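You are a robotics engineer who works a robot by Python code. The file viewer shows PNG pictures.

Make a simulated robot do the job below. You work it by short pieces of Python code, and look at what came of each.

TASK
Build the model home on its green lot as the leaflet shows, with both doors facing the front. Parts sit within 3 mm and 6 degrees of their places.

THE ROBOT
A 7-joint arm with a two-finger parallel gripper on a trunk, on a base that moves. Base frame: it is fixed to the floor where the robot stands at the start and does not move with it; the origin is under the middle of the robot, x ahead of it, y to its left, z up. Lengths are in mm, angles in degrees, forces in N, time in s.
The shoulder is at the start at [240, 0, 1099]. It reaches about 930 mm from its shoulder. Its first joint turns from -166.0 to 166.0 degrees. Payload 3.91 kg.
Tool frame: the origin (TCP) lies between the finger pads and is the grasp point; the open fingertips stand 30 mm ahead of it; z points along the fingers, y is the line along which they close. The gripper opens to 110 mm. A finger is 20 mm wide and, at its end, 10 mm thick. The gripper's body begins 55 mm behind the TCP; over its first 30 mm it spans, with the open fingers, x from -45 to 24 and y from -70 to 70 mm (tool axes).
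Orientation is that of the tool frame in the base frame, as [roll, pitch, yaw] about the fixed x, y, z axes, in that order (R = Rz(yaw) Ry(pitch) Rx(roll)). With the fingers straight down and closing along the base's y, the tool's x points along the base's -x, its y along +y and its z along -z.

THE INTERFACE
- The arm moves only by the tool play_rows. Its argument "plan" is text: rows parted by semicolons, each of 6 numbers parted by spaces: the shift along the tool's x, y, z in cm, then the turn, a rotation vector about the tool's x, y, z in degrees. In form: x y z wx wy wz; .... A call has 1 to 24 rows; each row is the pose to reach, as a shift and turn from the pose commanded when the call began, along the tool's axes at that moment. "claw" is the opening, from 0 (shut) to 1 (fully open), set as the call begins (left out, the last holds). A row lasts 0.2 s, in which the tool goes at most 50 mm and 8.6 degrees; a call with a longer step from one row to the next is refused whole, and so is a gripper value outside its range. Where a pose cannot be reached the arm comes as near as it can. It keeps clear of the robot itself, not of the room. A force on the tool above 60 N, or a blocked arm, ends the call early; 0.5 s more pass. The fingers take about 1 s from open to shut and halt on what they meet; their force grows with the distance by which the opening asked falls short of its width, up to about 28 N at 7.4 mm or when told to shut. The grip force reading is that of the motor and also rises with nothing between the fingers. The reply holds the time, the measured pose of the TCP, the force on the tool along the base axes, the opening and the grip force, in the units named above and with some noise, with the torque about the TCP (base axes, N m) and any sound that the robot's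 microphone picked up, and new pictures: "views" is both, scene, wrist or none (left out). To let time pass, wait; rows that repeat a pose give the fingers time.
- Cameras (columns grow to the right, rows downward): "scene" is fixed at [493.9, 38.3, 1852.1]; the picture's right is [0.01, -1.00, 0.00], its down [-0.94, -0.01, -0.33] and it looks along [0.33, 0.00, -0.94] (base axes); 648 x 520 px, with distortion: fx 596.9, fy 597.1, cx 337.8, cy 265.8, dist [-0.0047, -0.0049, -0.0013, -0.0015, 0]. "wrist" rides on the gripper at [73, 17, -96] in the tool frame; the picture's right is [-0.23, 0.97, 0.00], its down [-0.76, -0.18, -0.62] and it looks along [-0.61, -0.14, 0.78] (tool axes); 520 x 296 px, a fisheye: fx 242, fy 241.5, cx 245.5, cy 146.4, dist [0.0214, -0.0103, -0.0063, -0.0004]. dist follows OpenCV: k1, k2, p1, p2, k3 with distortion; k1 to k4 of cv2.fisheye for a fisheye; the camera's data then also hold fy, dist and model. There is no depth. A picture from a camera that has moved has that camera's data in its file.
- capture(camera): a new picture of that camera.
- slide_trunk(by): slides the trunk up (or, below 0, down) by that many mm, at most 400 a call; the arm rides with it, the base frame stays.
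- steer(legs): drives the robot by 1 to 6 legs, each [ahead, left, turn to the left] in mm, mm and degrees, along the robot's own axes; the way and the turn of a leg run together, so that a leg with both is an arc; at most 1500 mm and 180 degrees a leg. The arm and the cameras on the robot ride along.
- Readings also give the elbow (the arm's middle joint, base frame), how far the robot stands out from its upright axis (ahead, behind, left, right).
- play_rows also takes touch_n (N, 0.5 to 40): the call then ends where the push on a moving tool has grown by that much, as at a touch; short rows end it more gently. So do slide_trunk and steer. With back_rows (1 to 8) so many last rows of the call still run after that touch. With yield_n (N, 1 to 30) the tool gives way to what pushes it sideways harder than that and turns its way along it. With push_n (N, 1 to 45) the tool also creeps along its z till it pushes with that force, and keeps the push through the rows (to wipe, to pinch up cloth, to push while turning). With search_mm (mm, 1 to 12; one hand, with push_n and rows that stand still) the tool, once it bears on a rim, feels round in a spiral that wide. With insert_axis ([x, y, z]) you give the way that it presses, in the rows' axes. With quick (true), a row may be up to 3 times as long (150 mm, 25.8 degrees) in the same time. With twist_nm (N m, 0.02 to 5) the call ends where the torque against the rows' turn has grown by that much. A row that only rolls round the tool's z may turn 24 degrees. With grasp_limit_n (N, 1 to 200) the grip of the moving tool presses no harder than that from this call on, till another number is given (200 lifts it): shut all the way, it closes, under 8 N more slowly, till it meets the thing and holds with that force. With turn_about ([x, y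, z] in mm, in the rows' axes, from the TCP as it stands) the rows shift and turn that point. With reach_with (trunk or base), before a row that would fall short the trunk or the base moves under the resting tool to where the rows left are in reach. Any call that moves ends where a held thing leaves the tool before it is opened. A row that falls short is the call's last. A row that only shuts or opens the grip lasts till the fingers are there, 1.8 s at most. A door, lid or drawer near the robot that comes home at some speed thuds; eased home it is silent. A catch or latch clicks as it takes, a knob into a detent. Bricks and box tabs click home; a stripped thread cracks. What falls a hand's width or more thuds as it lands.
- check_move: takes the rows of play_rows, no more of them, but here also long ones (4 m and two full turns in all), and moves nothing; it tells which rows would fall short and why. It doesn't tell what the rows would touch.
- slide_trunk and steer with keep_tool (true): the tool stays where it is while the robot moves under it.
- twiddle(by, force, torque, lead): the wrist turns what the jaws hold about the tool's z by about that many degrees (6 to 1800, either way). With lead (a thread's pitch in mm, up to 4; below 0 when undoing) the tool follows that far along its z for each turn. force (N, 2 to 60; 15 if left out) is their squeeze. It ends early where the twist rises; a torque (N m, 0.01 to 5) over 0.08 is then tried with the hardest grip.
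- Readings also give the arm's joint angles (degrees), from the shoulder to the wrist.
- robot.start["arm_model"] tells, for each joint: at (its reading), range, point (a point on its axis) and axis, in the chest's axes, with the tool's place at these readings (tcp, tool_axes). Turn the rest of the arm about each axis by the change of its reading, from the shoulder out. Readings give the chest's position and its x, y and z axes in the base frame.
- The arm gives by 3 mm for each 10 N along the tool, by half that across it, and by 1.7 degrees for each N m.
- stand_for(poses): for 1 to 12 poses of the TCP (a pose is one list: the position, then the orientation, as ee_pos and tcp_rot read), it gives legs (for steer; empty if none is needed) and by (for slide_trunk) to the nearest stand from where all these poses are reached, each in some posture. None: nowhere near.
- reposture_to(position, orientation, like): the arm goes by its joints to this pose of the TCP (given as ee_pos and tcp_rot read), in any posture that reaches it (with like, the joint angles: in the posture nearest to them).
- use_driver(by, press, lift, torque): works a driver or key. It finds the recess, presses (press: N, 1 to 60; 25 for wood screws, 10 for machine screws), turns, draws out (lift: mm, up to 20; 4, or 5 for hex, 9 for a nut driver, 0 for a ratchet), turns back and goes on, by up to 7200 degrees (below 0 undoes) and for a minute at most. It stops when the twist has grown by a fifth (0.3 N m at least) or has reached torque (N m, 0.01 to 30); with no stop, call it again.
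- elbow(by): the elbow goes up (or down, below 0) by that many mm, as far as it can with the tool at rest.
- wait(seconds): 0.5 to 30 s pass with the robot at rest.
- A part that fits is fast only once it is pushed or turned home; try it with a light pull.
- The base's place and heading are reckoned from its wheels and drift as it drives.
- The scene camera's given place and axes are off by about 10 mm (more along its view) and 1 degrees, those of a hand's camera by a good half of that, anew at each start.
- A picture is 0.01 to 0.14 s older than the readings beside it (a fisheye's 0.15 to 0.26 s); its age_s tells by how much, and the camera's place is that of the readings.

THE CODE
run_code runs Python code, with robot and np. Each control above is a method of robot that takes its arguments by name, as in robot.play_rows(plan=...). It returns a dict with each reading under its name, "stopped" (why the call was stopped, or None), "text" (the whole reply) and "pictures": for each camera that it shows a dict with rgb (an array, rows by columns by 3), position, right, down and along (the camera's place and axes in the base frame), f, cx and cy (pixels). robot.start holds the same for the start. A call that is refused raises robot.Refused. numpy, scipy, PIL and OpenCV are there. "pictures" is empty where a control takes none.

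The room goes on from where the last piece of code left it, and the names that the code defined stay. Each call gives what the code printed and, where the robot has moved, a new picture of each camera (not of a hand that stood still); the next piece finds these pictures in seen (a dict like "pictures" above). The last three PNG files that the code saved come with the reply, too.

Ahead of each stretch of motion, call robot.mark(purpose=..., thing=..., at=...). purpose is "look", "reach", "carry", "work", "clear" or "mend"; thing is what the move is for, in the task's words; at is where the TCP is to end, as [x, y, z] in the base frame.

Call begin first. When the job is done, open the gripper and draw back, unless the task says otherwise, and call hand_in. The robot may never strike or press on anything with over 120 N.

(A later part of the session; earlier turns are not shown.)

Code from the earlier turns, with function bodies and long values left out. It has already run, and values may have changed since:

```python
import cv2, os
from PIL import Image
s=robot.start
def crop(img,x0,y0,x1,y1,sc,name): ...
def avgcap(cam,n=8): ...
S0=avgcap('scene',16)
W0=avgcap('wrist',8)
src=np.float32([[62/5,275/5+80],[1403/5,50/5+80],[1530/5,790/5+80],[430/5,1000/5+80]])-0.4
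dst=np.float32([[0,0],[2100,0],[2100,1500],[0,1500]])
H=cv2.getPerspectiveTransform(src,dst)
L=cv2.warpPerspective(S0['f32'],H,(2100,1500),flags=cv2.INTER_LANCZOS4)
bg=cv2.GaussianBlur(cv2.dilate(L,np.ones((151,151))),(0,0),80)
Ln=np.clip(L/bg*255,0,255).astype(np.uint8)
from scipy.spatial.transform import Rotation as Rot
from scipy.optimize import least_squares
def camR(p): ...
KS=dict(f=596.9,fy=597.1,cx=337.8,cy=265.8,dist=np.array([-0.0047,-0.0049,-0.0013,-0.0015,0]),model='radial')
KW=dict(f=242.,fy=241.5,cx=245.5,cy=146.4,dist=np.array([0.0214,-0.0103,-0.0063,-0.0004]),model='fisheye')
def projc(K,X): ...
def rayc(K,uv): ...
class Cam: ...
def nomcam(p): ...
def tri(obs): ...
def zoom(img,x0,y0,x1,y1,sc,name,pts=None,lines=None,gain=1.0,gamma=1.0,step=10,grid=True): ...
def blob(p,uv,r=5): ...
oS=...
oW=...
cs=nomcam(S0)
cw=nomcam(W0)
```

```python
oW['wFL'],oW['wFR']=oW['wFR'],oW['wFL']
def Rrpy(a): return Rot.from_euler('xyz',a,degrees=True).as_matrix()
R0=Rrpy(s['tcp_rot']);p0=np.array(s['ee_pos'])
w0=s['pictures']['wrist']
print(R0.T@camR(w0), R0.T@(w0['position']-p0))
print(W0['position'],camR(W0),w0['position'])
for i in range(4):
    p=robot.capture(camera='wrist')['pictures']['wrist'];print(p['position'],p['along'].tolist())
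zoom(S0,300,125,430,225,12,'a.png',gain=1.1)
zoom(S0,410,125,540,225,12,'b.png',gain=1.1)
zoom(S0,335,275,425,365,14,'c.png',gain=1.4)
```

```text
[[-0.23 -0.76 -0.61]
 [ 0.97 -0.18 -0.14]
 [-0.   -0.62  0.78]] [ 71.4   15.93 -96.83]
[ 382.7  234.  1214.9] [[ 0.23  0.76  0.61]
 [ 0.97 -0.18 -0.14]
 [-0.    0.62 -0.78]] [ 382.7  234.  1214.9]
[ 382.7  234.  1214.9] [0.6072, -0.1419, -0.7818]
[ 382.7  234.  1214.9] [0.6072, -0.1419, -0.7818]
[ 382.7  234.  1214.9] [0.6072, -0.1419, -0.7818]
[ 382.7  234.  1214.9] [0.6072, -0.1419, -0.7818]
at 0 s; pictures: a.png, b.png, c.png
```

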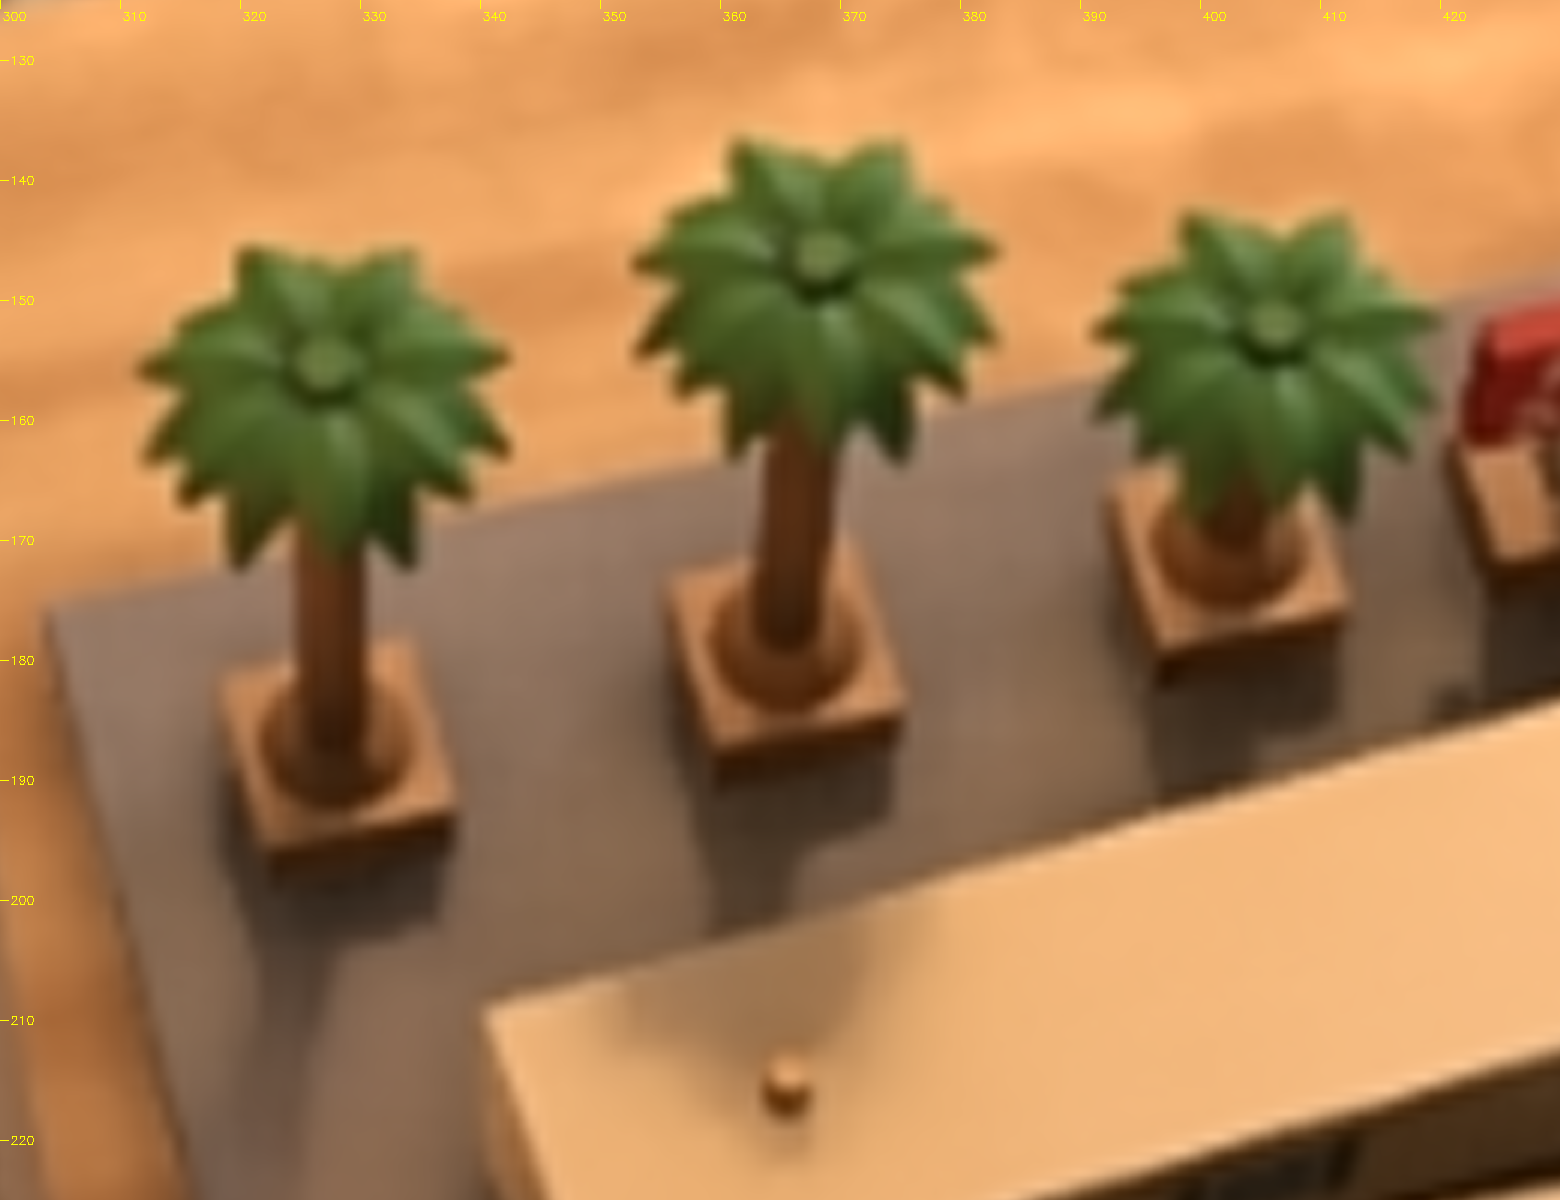

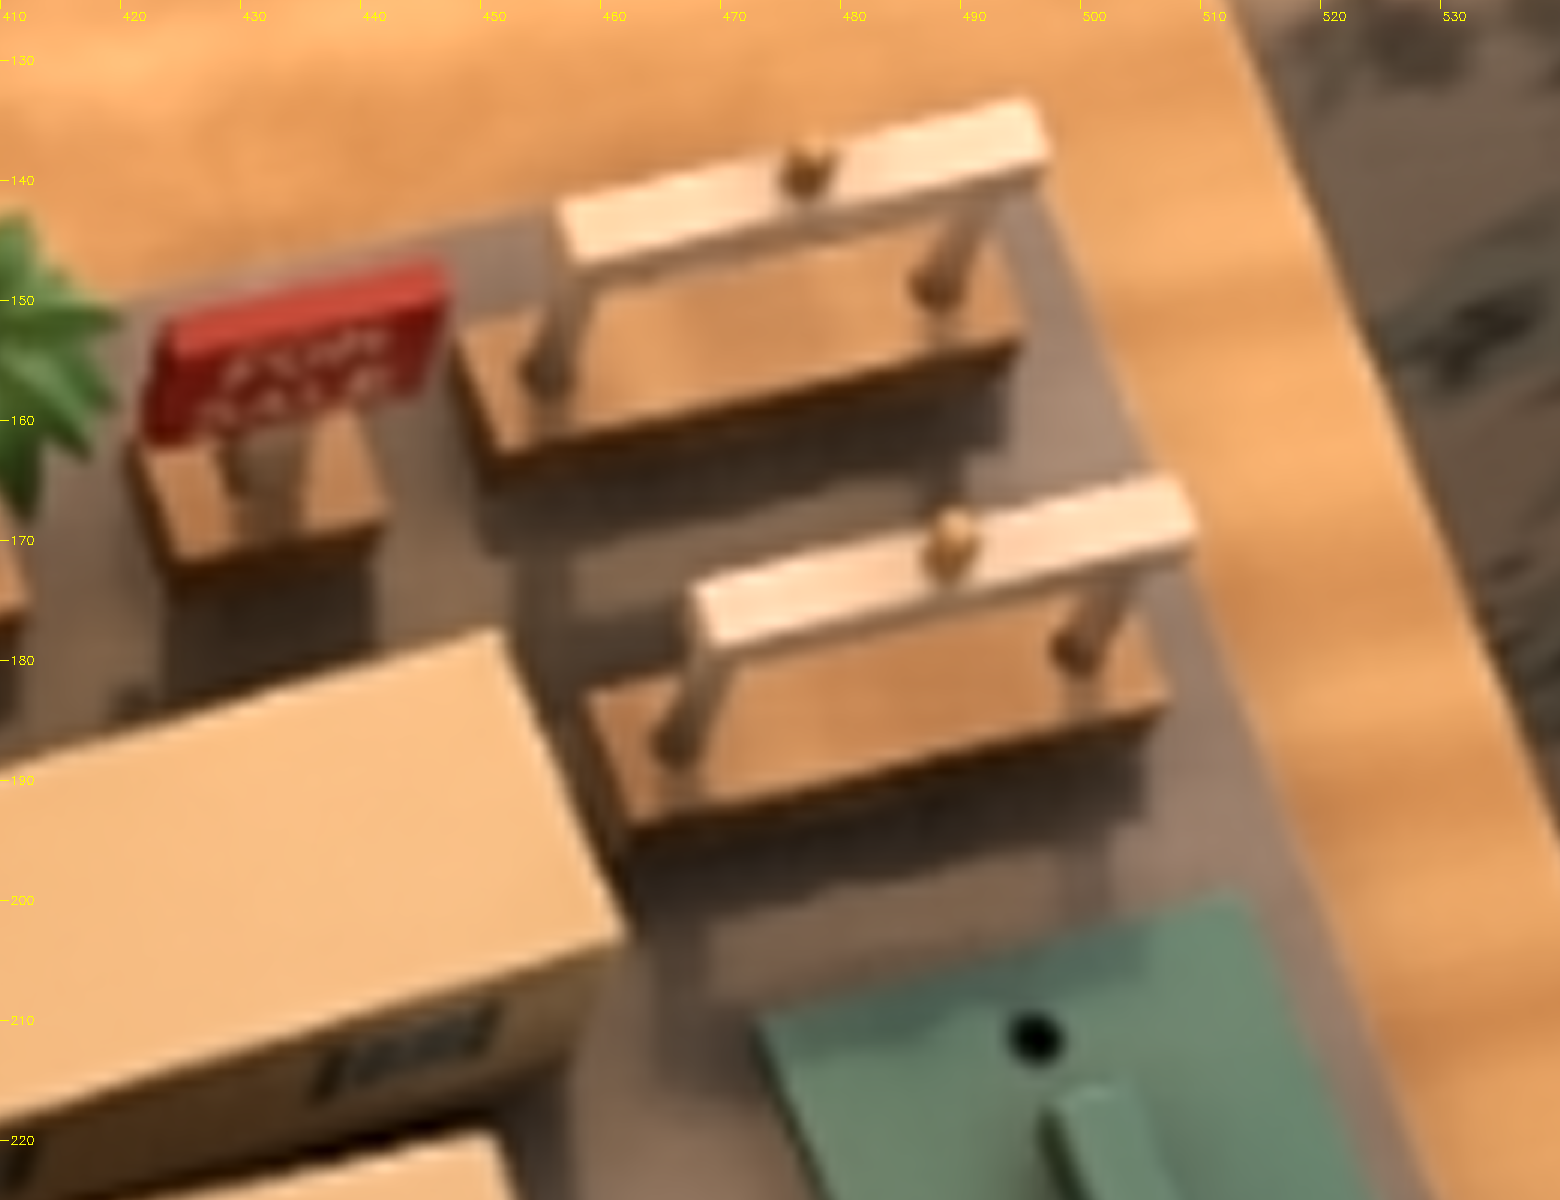

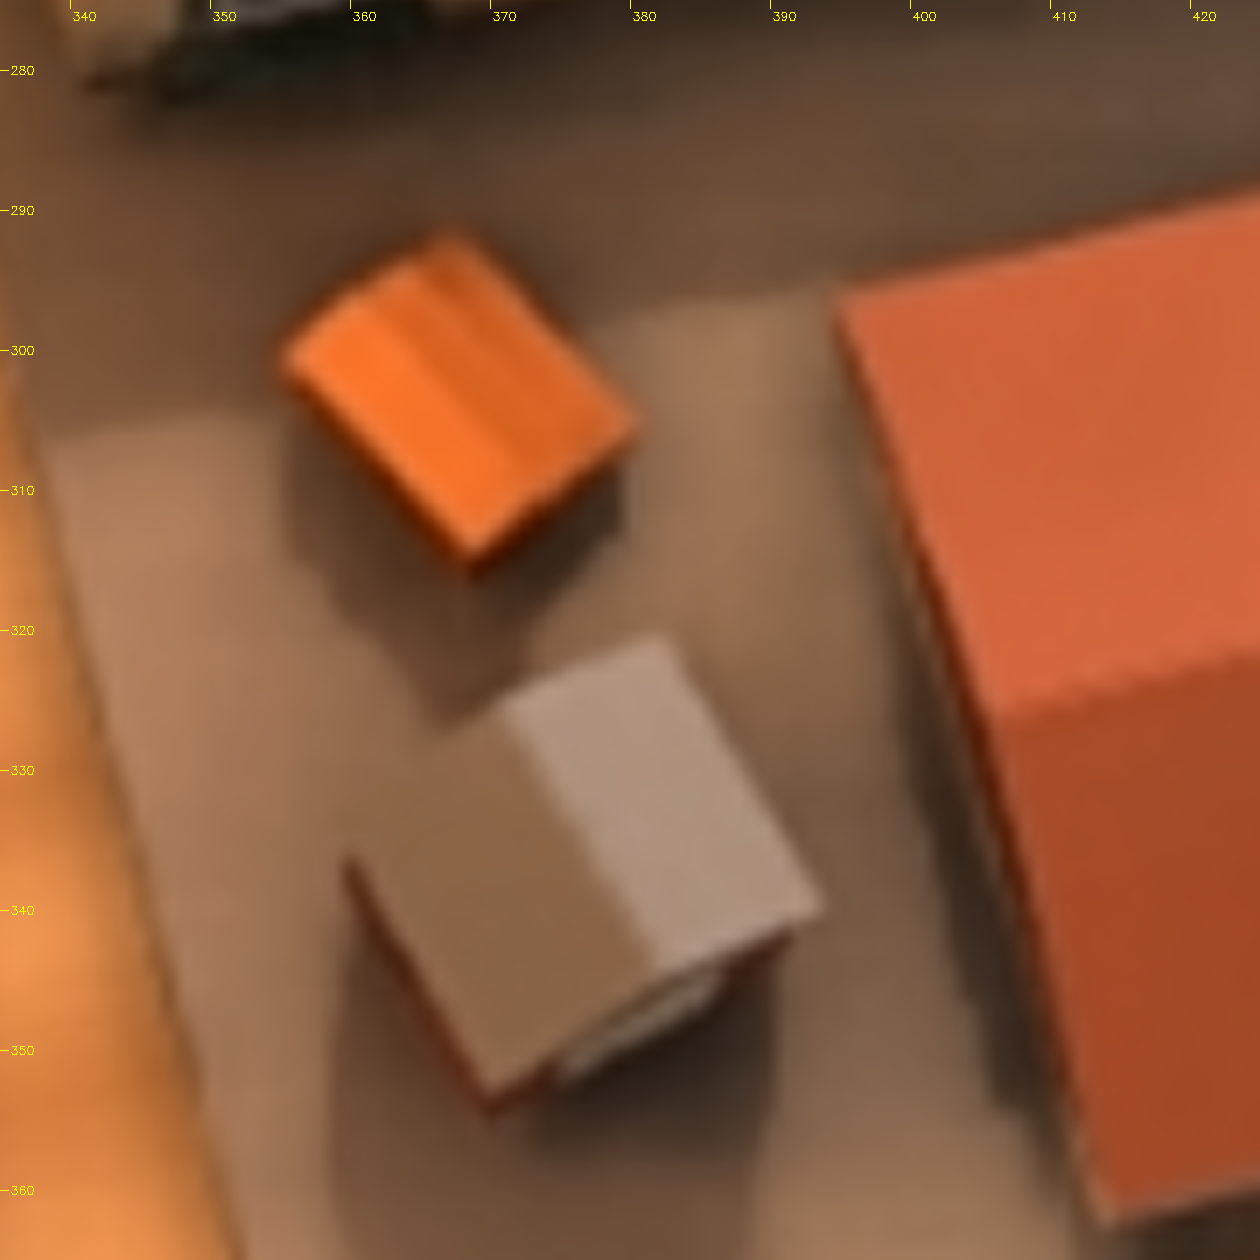

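```python
zoom(S0,320,170,480,290,10,'a.png',gain=1.1,gamma=0.8)
zoom(S0,380,190,580,390,7,'b.png',gain=1.2,gamma=0.8)
zoom(W0,70,130,240,230,9,'c.png',gain=1.3,gamma=0.8)
```

```text
at 0 s; pictures: a.png, b.png, c.png
```

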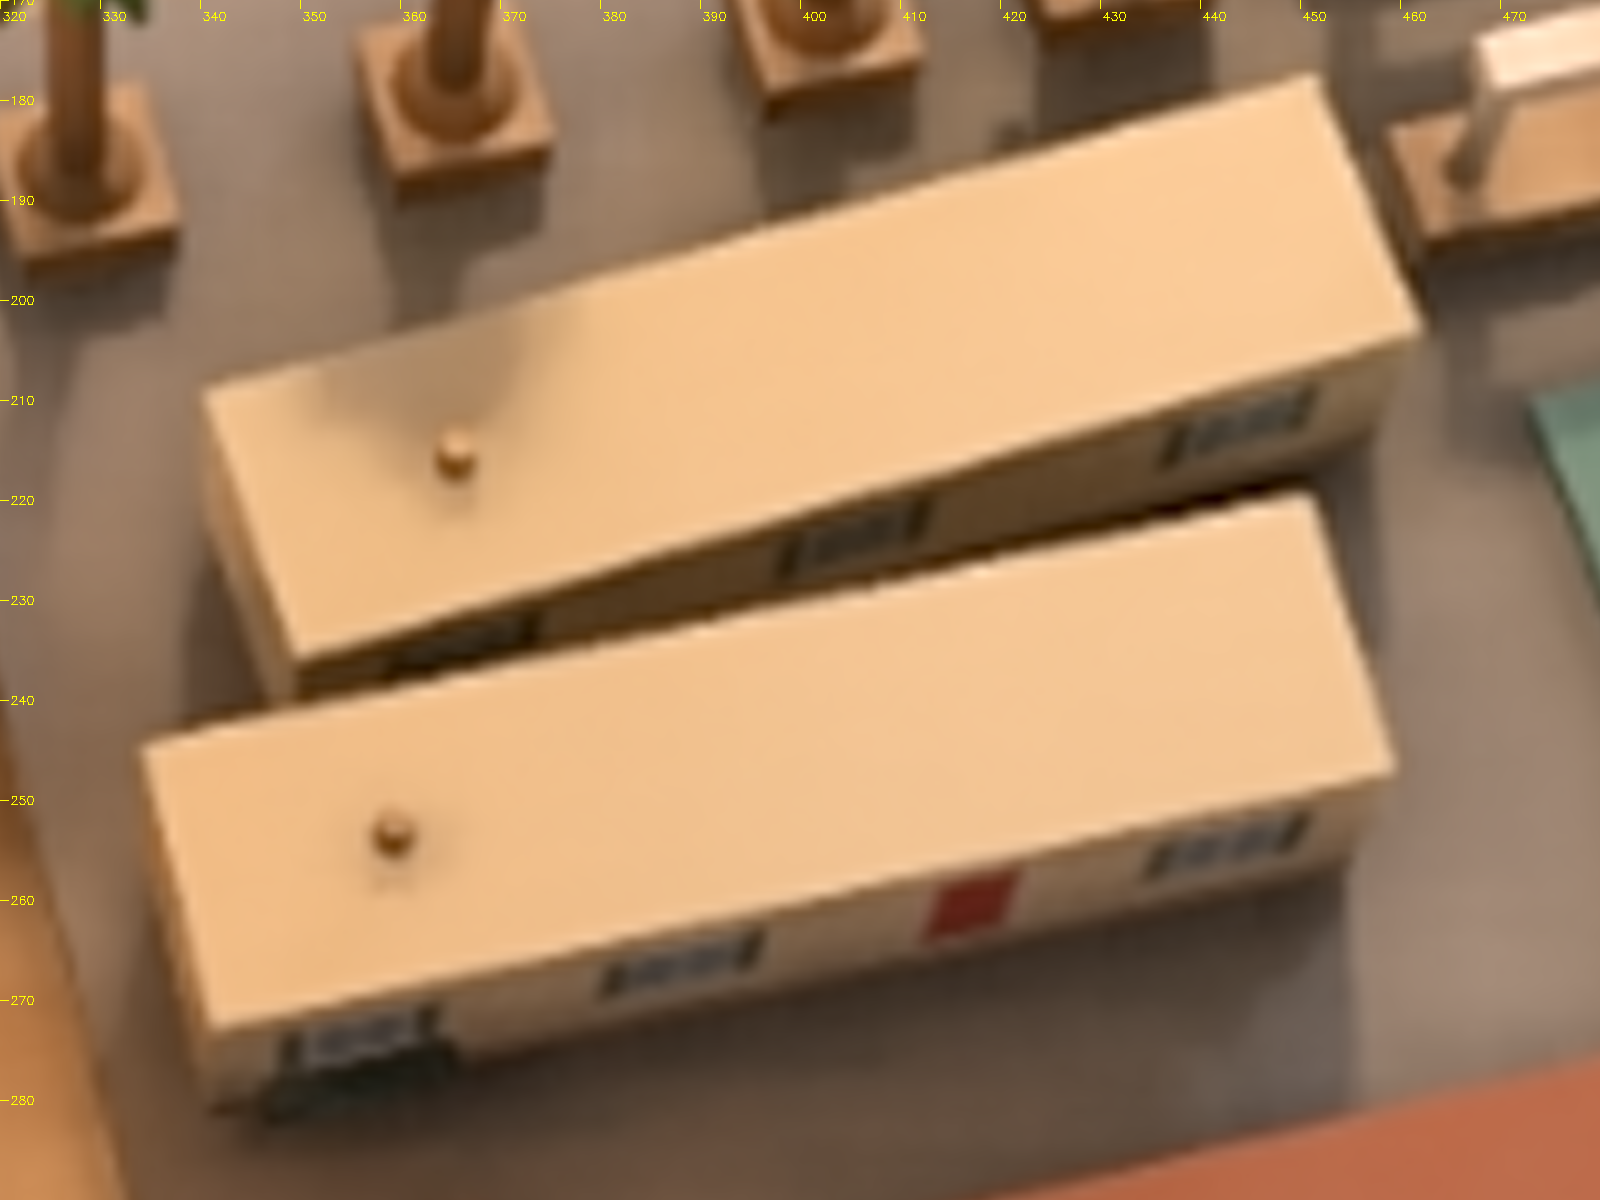

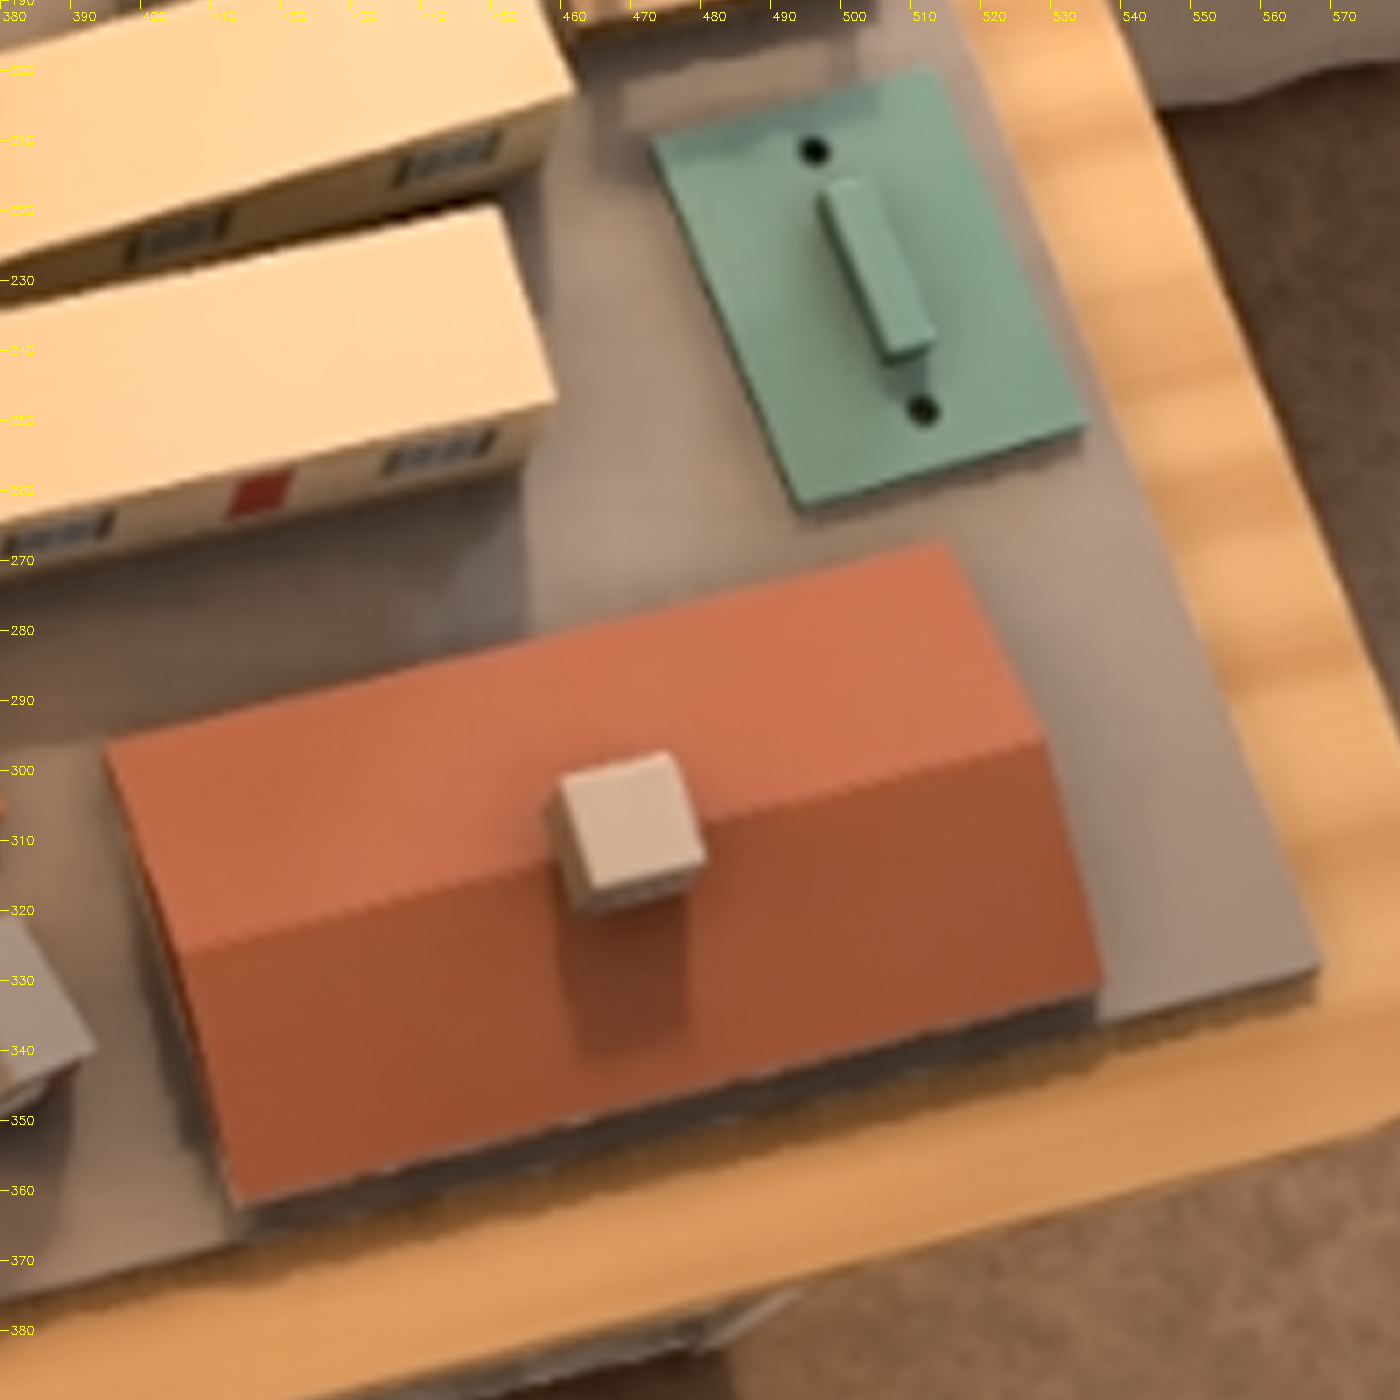

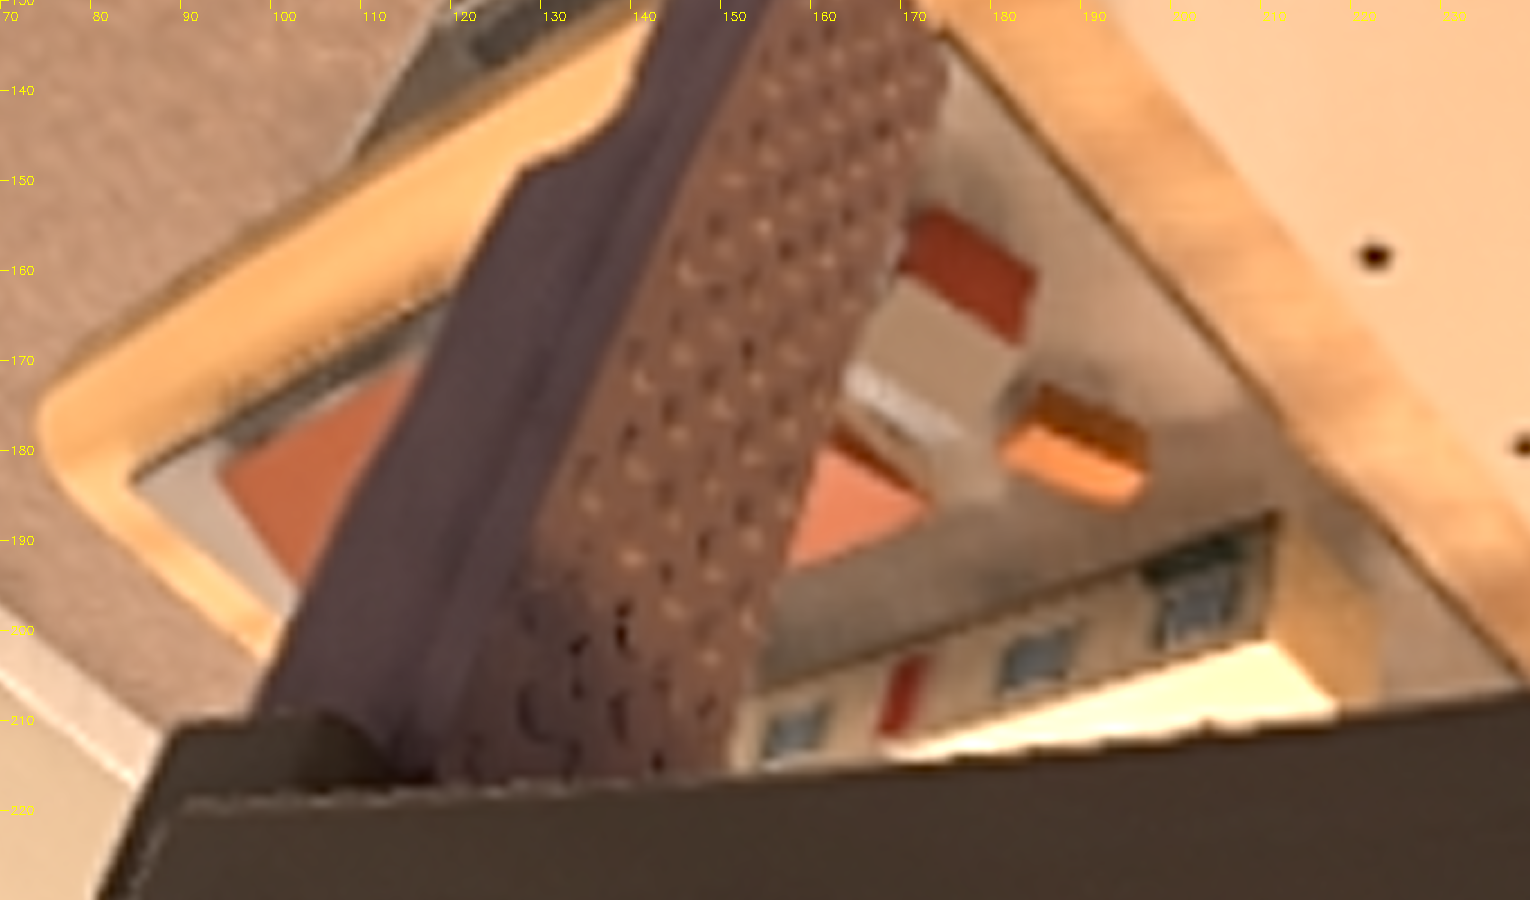

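```python
oS.update({k:np.array(v) for k,v in dict(rBL=(340.2,208.9),rBR=(451.5,177.2),rFR=(462.3,203),rFL=(349.6,236.2),
 fBL=(333.9,244.5),fBR=(451,218.9),fFR=(459.7,246.8),fFL=(341.1,273.1),
 oBL=(394.5,296),oBR=(514.8,266.7),oFR=(538,330.8),oFL=(413.8,362.5),
 tFR=(568.8,328),tBL=(303.8,175.5),tFL=(357,380.7),tBR=(492.5,133)).items()})
del oS['tBR']
oW.update({k:np.array(v) for k,v in dict(fFL=(211.3,201.2),oBL=(173.5,186),oFR=(94,182),tFR=(84.3,183.8),tFL=(174.8,134)).items()})
views=[dict(p=S0,o=oS,name='S0'),dict(p=W0,o=oW,name='W0')]
def grp(k):
    if k[0] in 'hcpwd': return 'lot'
    if k[0] in 'rf' and len(k)==3: return 'half'
    if k[0]=='o' and len(k)==3: return 'eave'
    if k[0]=='t' and len(k)==3: return 'tray'
    if '_' in k: return k.split('_')[0]
    return k
Z0=dict(lot=785,half=830,eave=780,tray=772)
def mkcam(p,d,e=None):
    c=nomcam(p); R=c.R@Rot.from_rotvec(np.radians(d[3:])).as_matrix(); t=c.t+c.R@d[:3]
    if e is not None: R=Rot.from_rotvec(np.radians(e[3:])).as_matrix()@R; t=t+e[:3]
    return Cam(c.K,R,t)
BA={}
def runBA(verbose=True,ev=(0.3,0.05)):
    keys=sorted({k for v in views for k in v['o']}); gs=sorted({grp(k) for k in keys})
    P=BA.get('P',{}); Z=dict(Z0);Z.update(BA.get('Z',{}))
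    for k in keys:
        if k not in P:
            v=[v for v in views if k in v['o']][-1]; P[k]=nomcam(v['p']).onz(v['o'][k],Z.get(grp(k),800))[0]
    nv=len(views)
    x0=np.r_[BA.get('ds',np.zeros(6)),BA.get('dw',np.zeros(6)),np.zeros(6*nv),[Z.get(g,800) for g in gs],np.concatenate([P[k][:2] for k in keys])]
    def un(x):
        e=x[12:12+6*nv].reshape(-1,6);o=12+6*nv;Zs=dict(zip(gs,x[o:o+len(gs)]));xy=x[o+len(gs):].reshape(-1,2)
        return x[:6],x[6:12],e,Zs,{k:np.r_[xy[i],Zs[grp(k)]] for i,k in enumerate(keys)}
    def res(x,show=False):
        ds,dw,e,Zs,Ps=un(x); r=[ds/np.array([7,7,12,.7,.7,.7]),dw/np.array([4,4,6,.5,.5,.5])]
        r.append([(Zs[g]-Z0.get(g,800))/200 for g in gs])
        for i,v in enumerate(views):
            w=v['p']['model']=='fisheye'
            r.append(e[i]/np.repeat(v.get('ev',ev) if w else (0.01,0.001),3))
            c=mkcam(v['p'],dw if w else ds,e[i]);v['cam']=c;ks=list(v['o'])
            d=c.proj([Ps[k] for k in ks])-np.array([v['o'][k] for k in ks])
            sg=np.array([0.15 if (k[0]=='h' or k.startswith('teal_h')) else 0.45 for k in ks])*v.get('sg',1)
            r.append((d/sg[:,None]).ravel())
            if show: print(v['name'],'rms',np.sqrt((d**2).mean()).round(2),'e',e[i],{k:d[j].round(1).tolist() for j,k in enumerate(ks) if np.abs(d[j]/sg[j]).max()>2.2})
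        for pre in ('c','p','r','f','o'):
            if all(pre+q in Ps for q in('FL','FR','BL','BR')):
                a,b,c_,d=[Ps[pre+q][:2] for q in('FL','FR','BR','BL')]
                r.append((a+c_-b-d)/0.3); r.append([(np.linalg.norm(a-c_)-np.linalg.norm(b-d))/0.2])
        return np.concatenate(r)
    sol=least_squares(res,x0,loss='soft_l1',f_scale=2.0)
    ds,dw,e,Zs,Ps=un(sol.x);BA.update(ds=ds,dw=dw,Z=Zs,P=Ps);res(sol.x,verbose)
    C=np.linalg.inv(sol.jac.T@sol.jac);sd=np.sqrt(np.diag(C));sds=un(sd);BA['sd']=sds[4]
    if verbose: print('ds',ds,sd[:6]);print('dw',dw,sd[6:12]);print({g:(round(Zs[g],1),round(sds[3][g],1)) for g in gs})
runBA()
def rect(pre,P=None):
    P=P or BA['P'];a,b,c,d=[P[pre+q] for q in('FL','FR','BR','BL')]
    u=(b-a+c-d)/2;v=(d-a+c-b)/2
    print(pre,'ctr',(a+b+c+d)/4,'size',np.linalg.norm(u).round(1),np.linalg.norm(v).round(1),'ang',(np.degrees(np.arctan2(u[1],u[0]))+90).round(2),np.degrees(np.arctan2(v[1],v[0])).round(2))
for q in 'cprfo': rect(q)
for k,v in BA['P'].items(): print(k,v,BA['sd'][k])
```

```text
S0 rms 0.12 e [ 0. -0. -0.  0.  0.  0.] {}
W0 rms 0.27 e [-0.    0.01  0.    0.   -0.   -0.  ] {'oBL': [1.3, 0.1]}
ds [ 3.29 -0.58  4.3  -0.28 -0.37 -0.15] [ 5.62  5.96 10.22  0.33  0.32  0.4 ]
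dw [ 0.94 -0.23 -1.45 -0.45  0.05  0.2 ] [3.76 3.9  5.56 0.21 0.31 0.34]
{'eave': (np.float64(794.6), np.float64(10.4)), 'half': (np.float64(838.3), np.float64(9.7)), 'lot': (np.float64(803.4), np.float64(10.0)), 'tray': (np.float64(784.4), np.float64(10.5))}
c ctr [716.92 269.31 803.37] size 362.4 271.4 ang 14.61 14.61
p ctr [768.19 320.03 803.37] size 222.0 112.7 ang 14.66 14.66
r ctr [966.23 -69.98 838.3 ] size 220.1 56.6 ang 18.26 18.26
f ctr [887.55 -60.18 838.3 ] size 221.0 56.2 ang 13.95 13.95
o ctr [ 774.26 -187.55  794.57] size 232.9 125.6 ang 14.97 14.97
cBL [802.49 478.89 803.37] [8.95 7.1  9.99]
cBR [893.92 128.18 803.37] [10.09  5.64  9.99]
cFL [539.91 410.45 803.37] [5.58 5.82 9.99]
cFR [631.35  59.73 803.37] [6.39 5.19 9.99]
dB [868.46 223.23 803.37] [9.71 5.45 9.99]
dF [606.99 154.25 803.37] [6.02 4.54 9.99]
fBL [888.15  53.85 838.3 ] [10.02  5.96  9.7 ]
fBR [ 941.46 -160.67  838.3 ] [11.16  8.6   9.7 ]
fFL [833.65  40.3  838.3 ] [9.13 5.89 9.7 ]
fFR [ 886.95 -174.2   838.3 ] [10.3   8.65  9.7 ]
hC1 [790.33 187.15 803.37] [8.44 5.05 9.99]
hC2 [807.61 121.09 803.37] [8.72 5.29 9.99]
hC3 [712.83 166.69 803.37] [7.31 4.78 9.99]
hC4 [730.1  100.71 803.37] [7.57 5.1  9.99]
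hP1 [640.33 403.14 803.37] [6.57 5.84 9.99]
hP2 [578.11 386.78 803.37] [5.88 5.54 9.99]
hP3 [608.88 325.88 803.37] [6.1  5.02 9.99]
hS [625.3  203.15 803.37] [6.2  4.49 9.99]
oBL [804.86 -58.84 794.57] [ 8.99  6.85 10.37]
oBR [ 865.02 -283.82  794.57] [10.29 10.28 10.37]
oFL [683.49 -91.28 794.57] [ 7.31  6.98 10.37]
oFR [ 743.66 -316.27  794.57] [ 8.65 10.55 10.37]
pBL [794.62 441.69 803.37] [8.75 6.69 9.99]
pBR [850.84 226.9  803.37] [9.41 5.33 9.99]
pFL [685.57 413.16 803.37] [7.15 6.13 9.99]
pFR [741.74 198.36 803.37] [7.75 4.92 9.99]
rBL [958.64  43.4  838.3 ] [11.23  6.35  9.7 ]
rBR [1027.58 -165.62  838.3 ] [12.69  9.    9.7 ]
rFL [904.87  25.66 838.3 ] [10.32  6.3   9.7 ]
rFR [ 973.84 -183.35  838.3 ] [11.8  9.1  9.7]
tBL [1055.34  117.52  784.36] [13.18  6.56 10.47]
tFL [650.97   8.99 784.36] [ 6.76  5.69 10.47]
tFR [ 752.25 -376.16  784.36] [ 8.99 11.56 10.47]
wFL [581.91 249.98 803.37] [5.78 4.52 9.99]
wFR [588.32 225.17 803.37] [5.83 4.46 9.99]
at 0 s; pictures: none, as the robot has not moved
```

```python
RD=np.diag([-1.,1,-1])
def Rz(a): return Rot.from_euler('z',a,degrees=True).as_matrix()
def Rt(psi): return Rz(psi)@RD
def yawof(R): M=R@RD.T; return np.degrees(np.arctan2(M[1,0]-M[0,1],M[0,0]+M[1,1]))
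CMD=dict(p=np.array([454.,217.5,1118.4]),R=Rt(0))
def rows(poses,p0=None,R0=None):
    p0=CMD['p'] if p0 is None else p0; R0=CMD['R'] if R0 is None else R0
    out=[]
    for p,R in poses:
        d=R0.T@(np.array(p,float)-p0)/10; w=Rot.from_matrix(R0.T@R).as_rotvec(degrees=True)
        out.append(' '.join('%.3f'%v for v in np.r_[d,w]))
    return '; '.join(out)
def chk(l): 
    r=robot.check_move(plan=rows([(q[:3],Rt(q[3])) for q in l]));print(r['text']);return r
r=chk([(700,80,1050,-35),(966,-70,960,-72),(966,-70,850,-72),(966,-70,1000,-72),(850,60,1000,-15),(780,200,1000,45),(795,327,950,104.6),(795,327,870,104.6)])
print(r.keys())
r=chk([(700,80,1050,55),(966,-70,960,108),(966,-70,850,108),(966,-70,1000,108),(850,60,1000,45),(780,200,1000,-15),(795,327,950,-75),(795,327,870,-75)])
c=views[0]['cam']
# leaflet as a rectangle standing on the table
bl,br=c.onz(src[[3,2]],783)
def f(x):
    tl=c.onz(src[0],x[0])[0];tr=c.onz(src[1],x[0])[0];return (tr-tl)-(br-bl)
z=least_squares(f,[900]).x[0];print(bl,br,c.onz(src[[0,1]],z),f([z]))
for b,t in [((327.8,186.8),(327,155.3)),((365.5,178.5),(368.3,146.3)),((402.3,170.3),(405.8,152))]:
    B=c.onz(b,800)[0]; z=least_squares(lambda x:c.onz(t,x[0])[0][:2]-B[:2],[900]).x[0];print(B,z)
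zoom(W0,0,0,520,296,3,'a.png',gain=1.5,gamma=0.7,step=20)
zoom(S0,40,440,260,520,6,'b.png',gain=1.5,gamma=0.7,step=20)
```

```text
would fall short: row 2, 3, 4 (row 2: the arm is stretched; short by 11.0 mm and 1.0 degrees; another posture of the arm reaches the last pose; with reach_with the robot looks for a place from which the rows are in reach)
dict_keys(['stopped', 'text', 'would fall short', 'pictures'])
would fall short: row 2, 3, 4 (row 2: the arm is stretched; short by 11.0 mm and 2.0 degrees; another posture of the arm reaches the last pose; with reach_with the robot looks for a place from which the rows are in reach)
[831.87 519.67 783.  ] [922.92 109.53 783.  ] [[ 982.27  550.9  1045.31]
 [1069.76  140.   1045.31]] [-3.56 -0.76  0.  ]
[1023.2    68.69  800.  ] 921.7417053678435
[1042.27   -4.76  800.  ] 921.7588376413515
[1061.28  -77.17  800.  ] 870.6290144834209
at 0 s; pictures: scene, wrist, a.png, b.png
```

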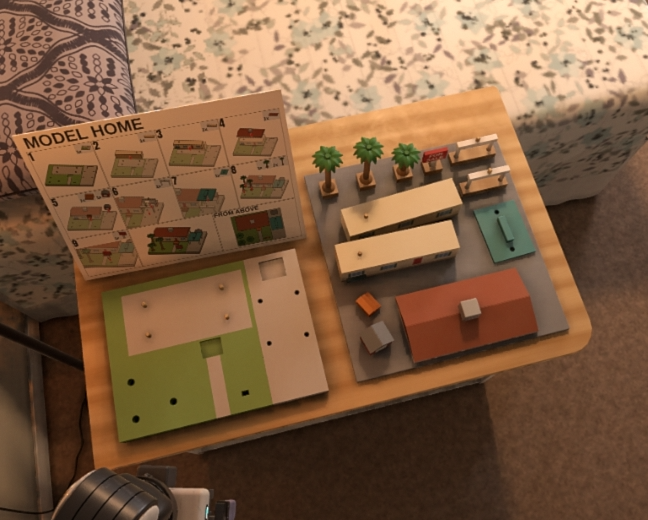

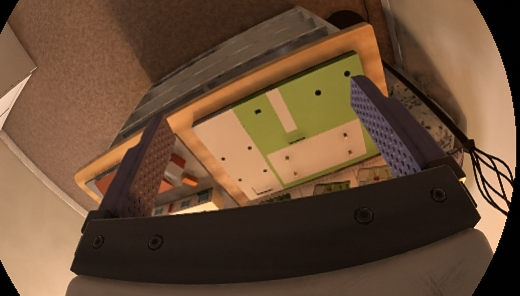

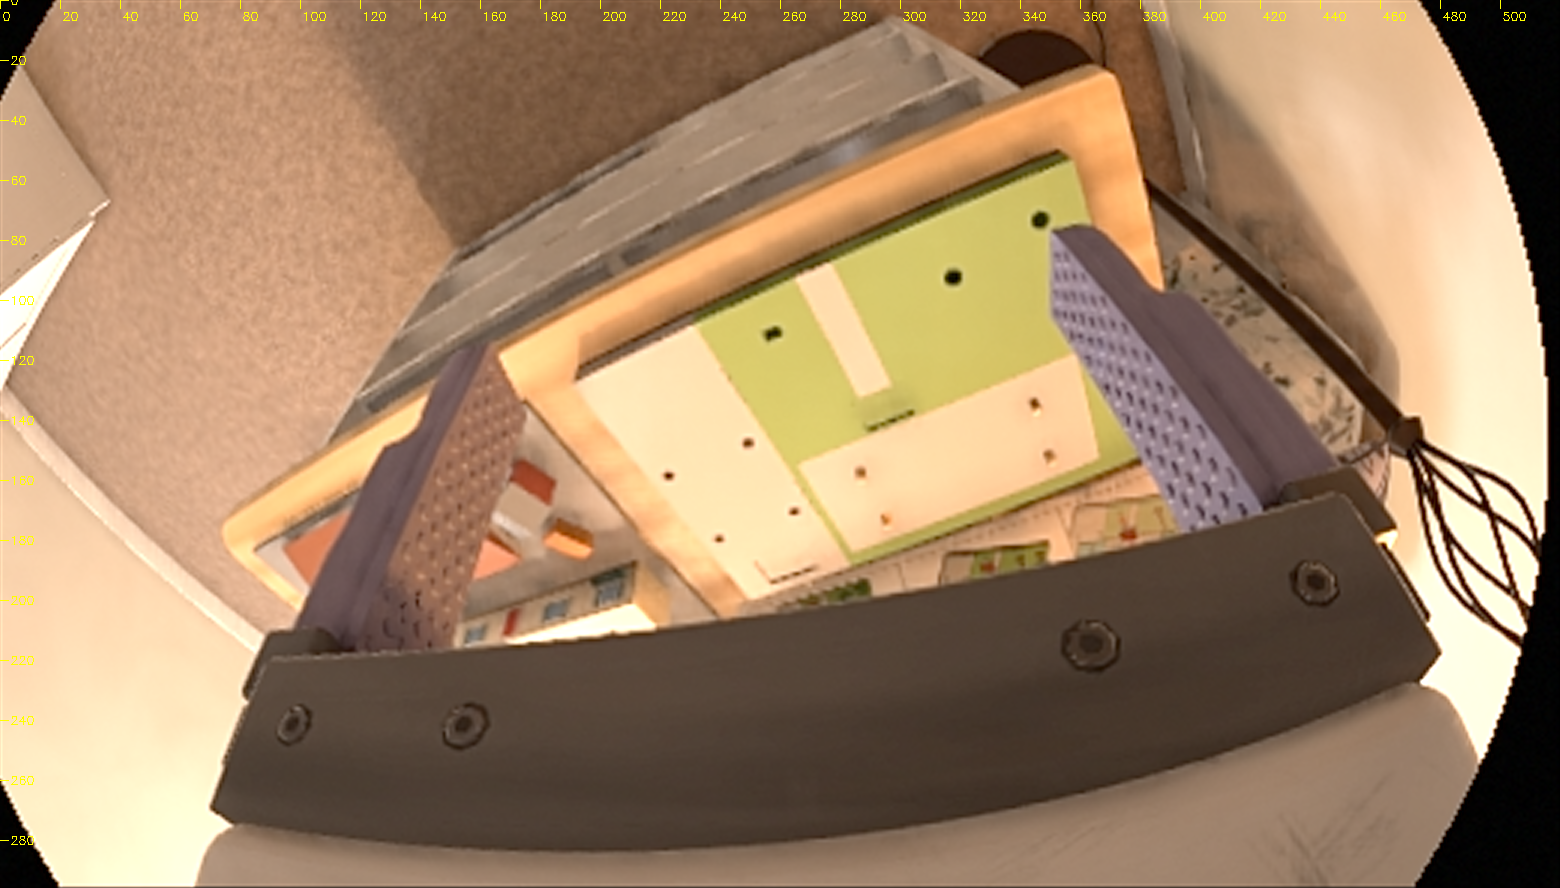

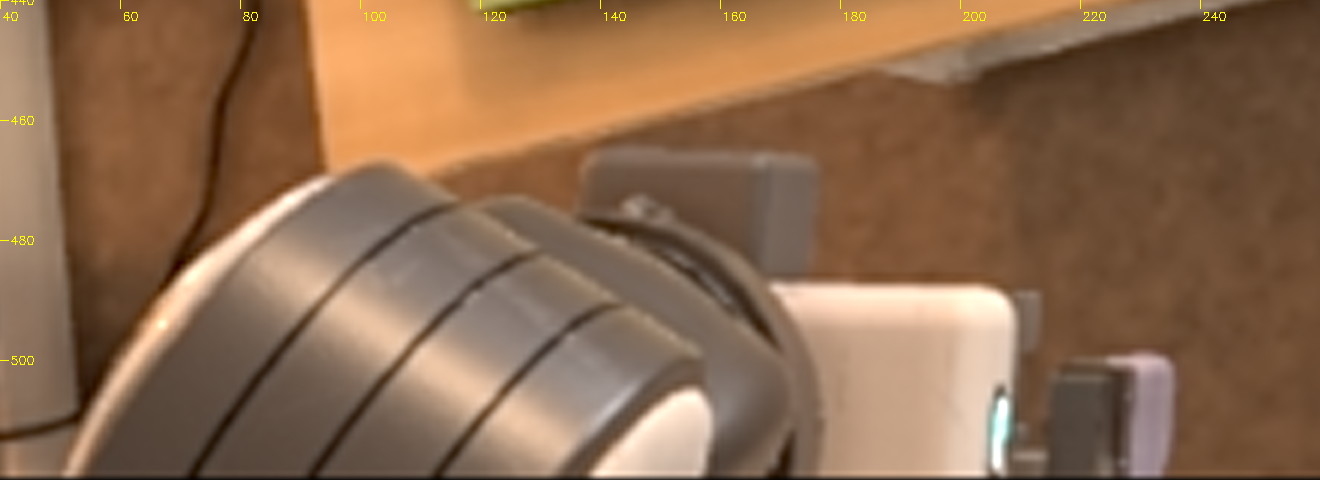

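```python
def rpy(R): return Rot.from_matrix(R).as_euler('xyz',degrees=True).tolist()
PL=[(966,-70,850,108),(795,327,870,-75),(888,-60,850,-76),(774,-188,860,-75),(700,-25,840,30),(1095,-245,860,-75),(1095,-245,950,-75),(578,387,880,-75),(625,203,860,-75),(1061,-77,890,-75),(860,175,860,15),(720,135,870,-75)]
r=robot.stand_for(poses=[list(q[:3])+rpy(Rt(q[3])) for q in PL]);print(r)
cw=views[1]['cam'];c=views[0]['cam']
for z in (0,200,300,400): print(z,cw.onz([(35,67),(8,23),(0,128)],z))
print('table',c.onz([(112,469),(300,420),(580,350),(590,330),(497,88),(94,460),(80,300)],781))
n=np.array([np.cos(np.radians(14.6)),np.sin(np.radians(14.6)),0])
print(c.onz([(112,469),(300,420),(580,350)],781)@n, 'cabinet foot',cw.onz([(290,7),(147,87)],0),cw.onz([(290,7),(147,87)],0)@n)
print('gripper',c.onz([(209,490),(209,510)],1118+150),c.onz([(137,466),(176,467)],1118+150))
# finger outline in tool frame
Rc=Rt(0).T@cw.R; tc=Rt(0).T@(cw.t-CMD['p']); ct=Cam(KW,Rc,tc);print(tc)
def onx(c,uv,x): d=c.ray(uv);return c.t+d*((x-c.t[0])/d[:,0])[:,None]
print(onx(ct,[(350.3,76.5),(366,75.5),(386,97),(394,98),(404,111),(444,155),(164,115),(157,115),(139,142),(128,149),(120,164),(98,209)],10))
print(onx(ct,[(90,219),(70,269),(449,164),(480,217),(78,275),(472,228),(66,292),(492,254)],24))
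print(ct.proj([(10,55,30),(-10,55,30),(10,-55,30),(-10,-55,30)]))
```

```text
{'stopped': None, 'text': 'legs: [[225.0, -225.0, 0.0], [0.0, 0.0, 15.0]]\nby: 0.0', 'legs': [[225.0, -225.0, 0.0], [0.0, 0.0, 15.0]], 'by': 0.0, 'pictures': {}}
0 [[  354.4  -1193.81     0.  ]
 [  -59.27 -1286.07     0.  ]
 [  602.57 -2145.92     0.  ]]
200 [[  358.91  -958.76   200.  ]
 [   13.29 -1035.85   200.  ]
 [  566.27 -1754.26   200.  ]]
300 [[  361.17  -841.23   300.  ]
 [   49.57  -910.73   300.  ]
 [  548.11 -1558.43   300.  ]]
400 [[  363.43  -723.71   400.  ]
 [   85.85  -785.62   400.  ]
 [  529.96 -1362.6    400.  ]]
table [[ 496.14  423.67  781.  ]
 [ 582.35  107.71  781.  ]
 [ 712.45 -393.34  781.  ]
 [ 749.61 -415.87  781.  ]
 [1268.95 -282.98  781.  ]
 [ 510.13  456.45  781.  ]
 [ 792.57  524.87  781.  ]]
[586.92 590.7  590.29] cabinet foot [[ 552.15  417.71    0.  ]
 [ 784.   -436.07    0.  ]] [639.61 648.76]
gripper [[ 479.44  155.2  1268.  ]
 [ 462.49  153.72 1268.  ]] [[ 499.08  223.56 1268.  ]
 [ 498.84  187.41 1268.  ]]
[ 72.14  17.67 -97.49]
[[ 10.    66.09  28.02]
 [ 10.    75.64  26.36]
 [ 10.    75.    -0.26]
 [ 10.    78.66  -2.31]
 [ 10.    77.54 -14.34]
 [ 10.    79.05 -45.56]
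 [ 10.   -48.73  27.13]
 [ 10.   -54.69  29.65]
 [ 10.   -57.66   2.49]
 [ 10.   -63.51  -2.02]
 [ 10.   -63.54 -14.23]
 [ 10.   -63.71 -43.64]]
[[ 24.   -47.27 -60.  ]
 [ 24.   -47.39 -79.3 ]
 [ 24.    64.64 -60.95]
 [ 24.    63.77 -79.67]
 [ 24.   -42.65 -80.78]
 [ 24.    59.55 -81.37]
 [ 24.   -45.72 -87.03]
 [ 24.    61.99 -90.01]]
[[331.65  77.87]
 [332.99 106.7 ]
 [156.75 114.82]
 [168.91 138.87]]
at 0 s; pictures: scene, wrist
```

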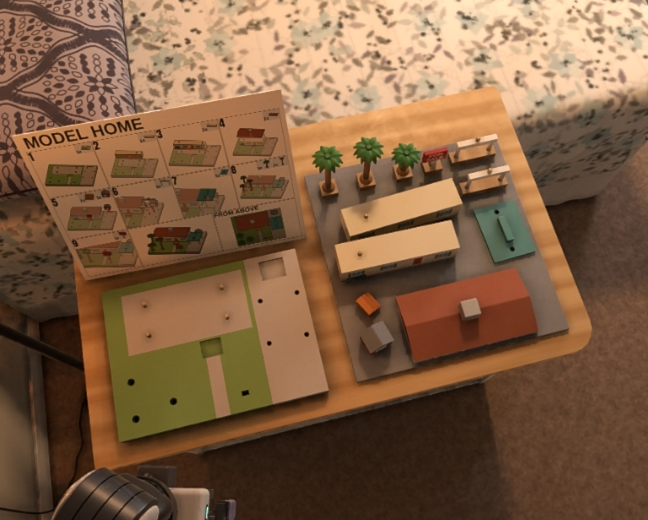

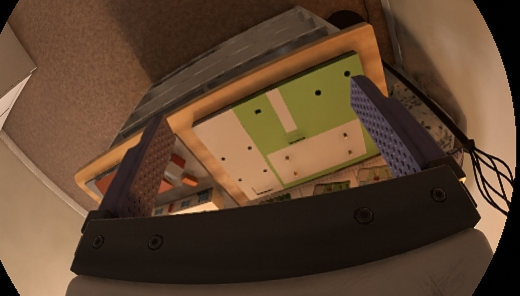

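```python
zoom(W0,60,100,200,290,7,'a.png',gain=2,gamma=0.8)
zoom(W0,335,60,495,240,7,'b.png',gain=2,gamma=0.8)
```

```text
at 0 s; pictures: a.png, b.png
```

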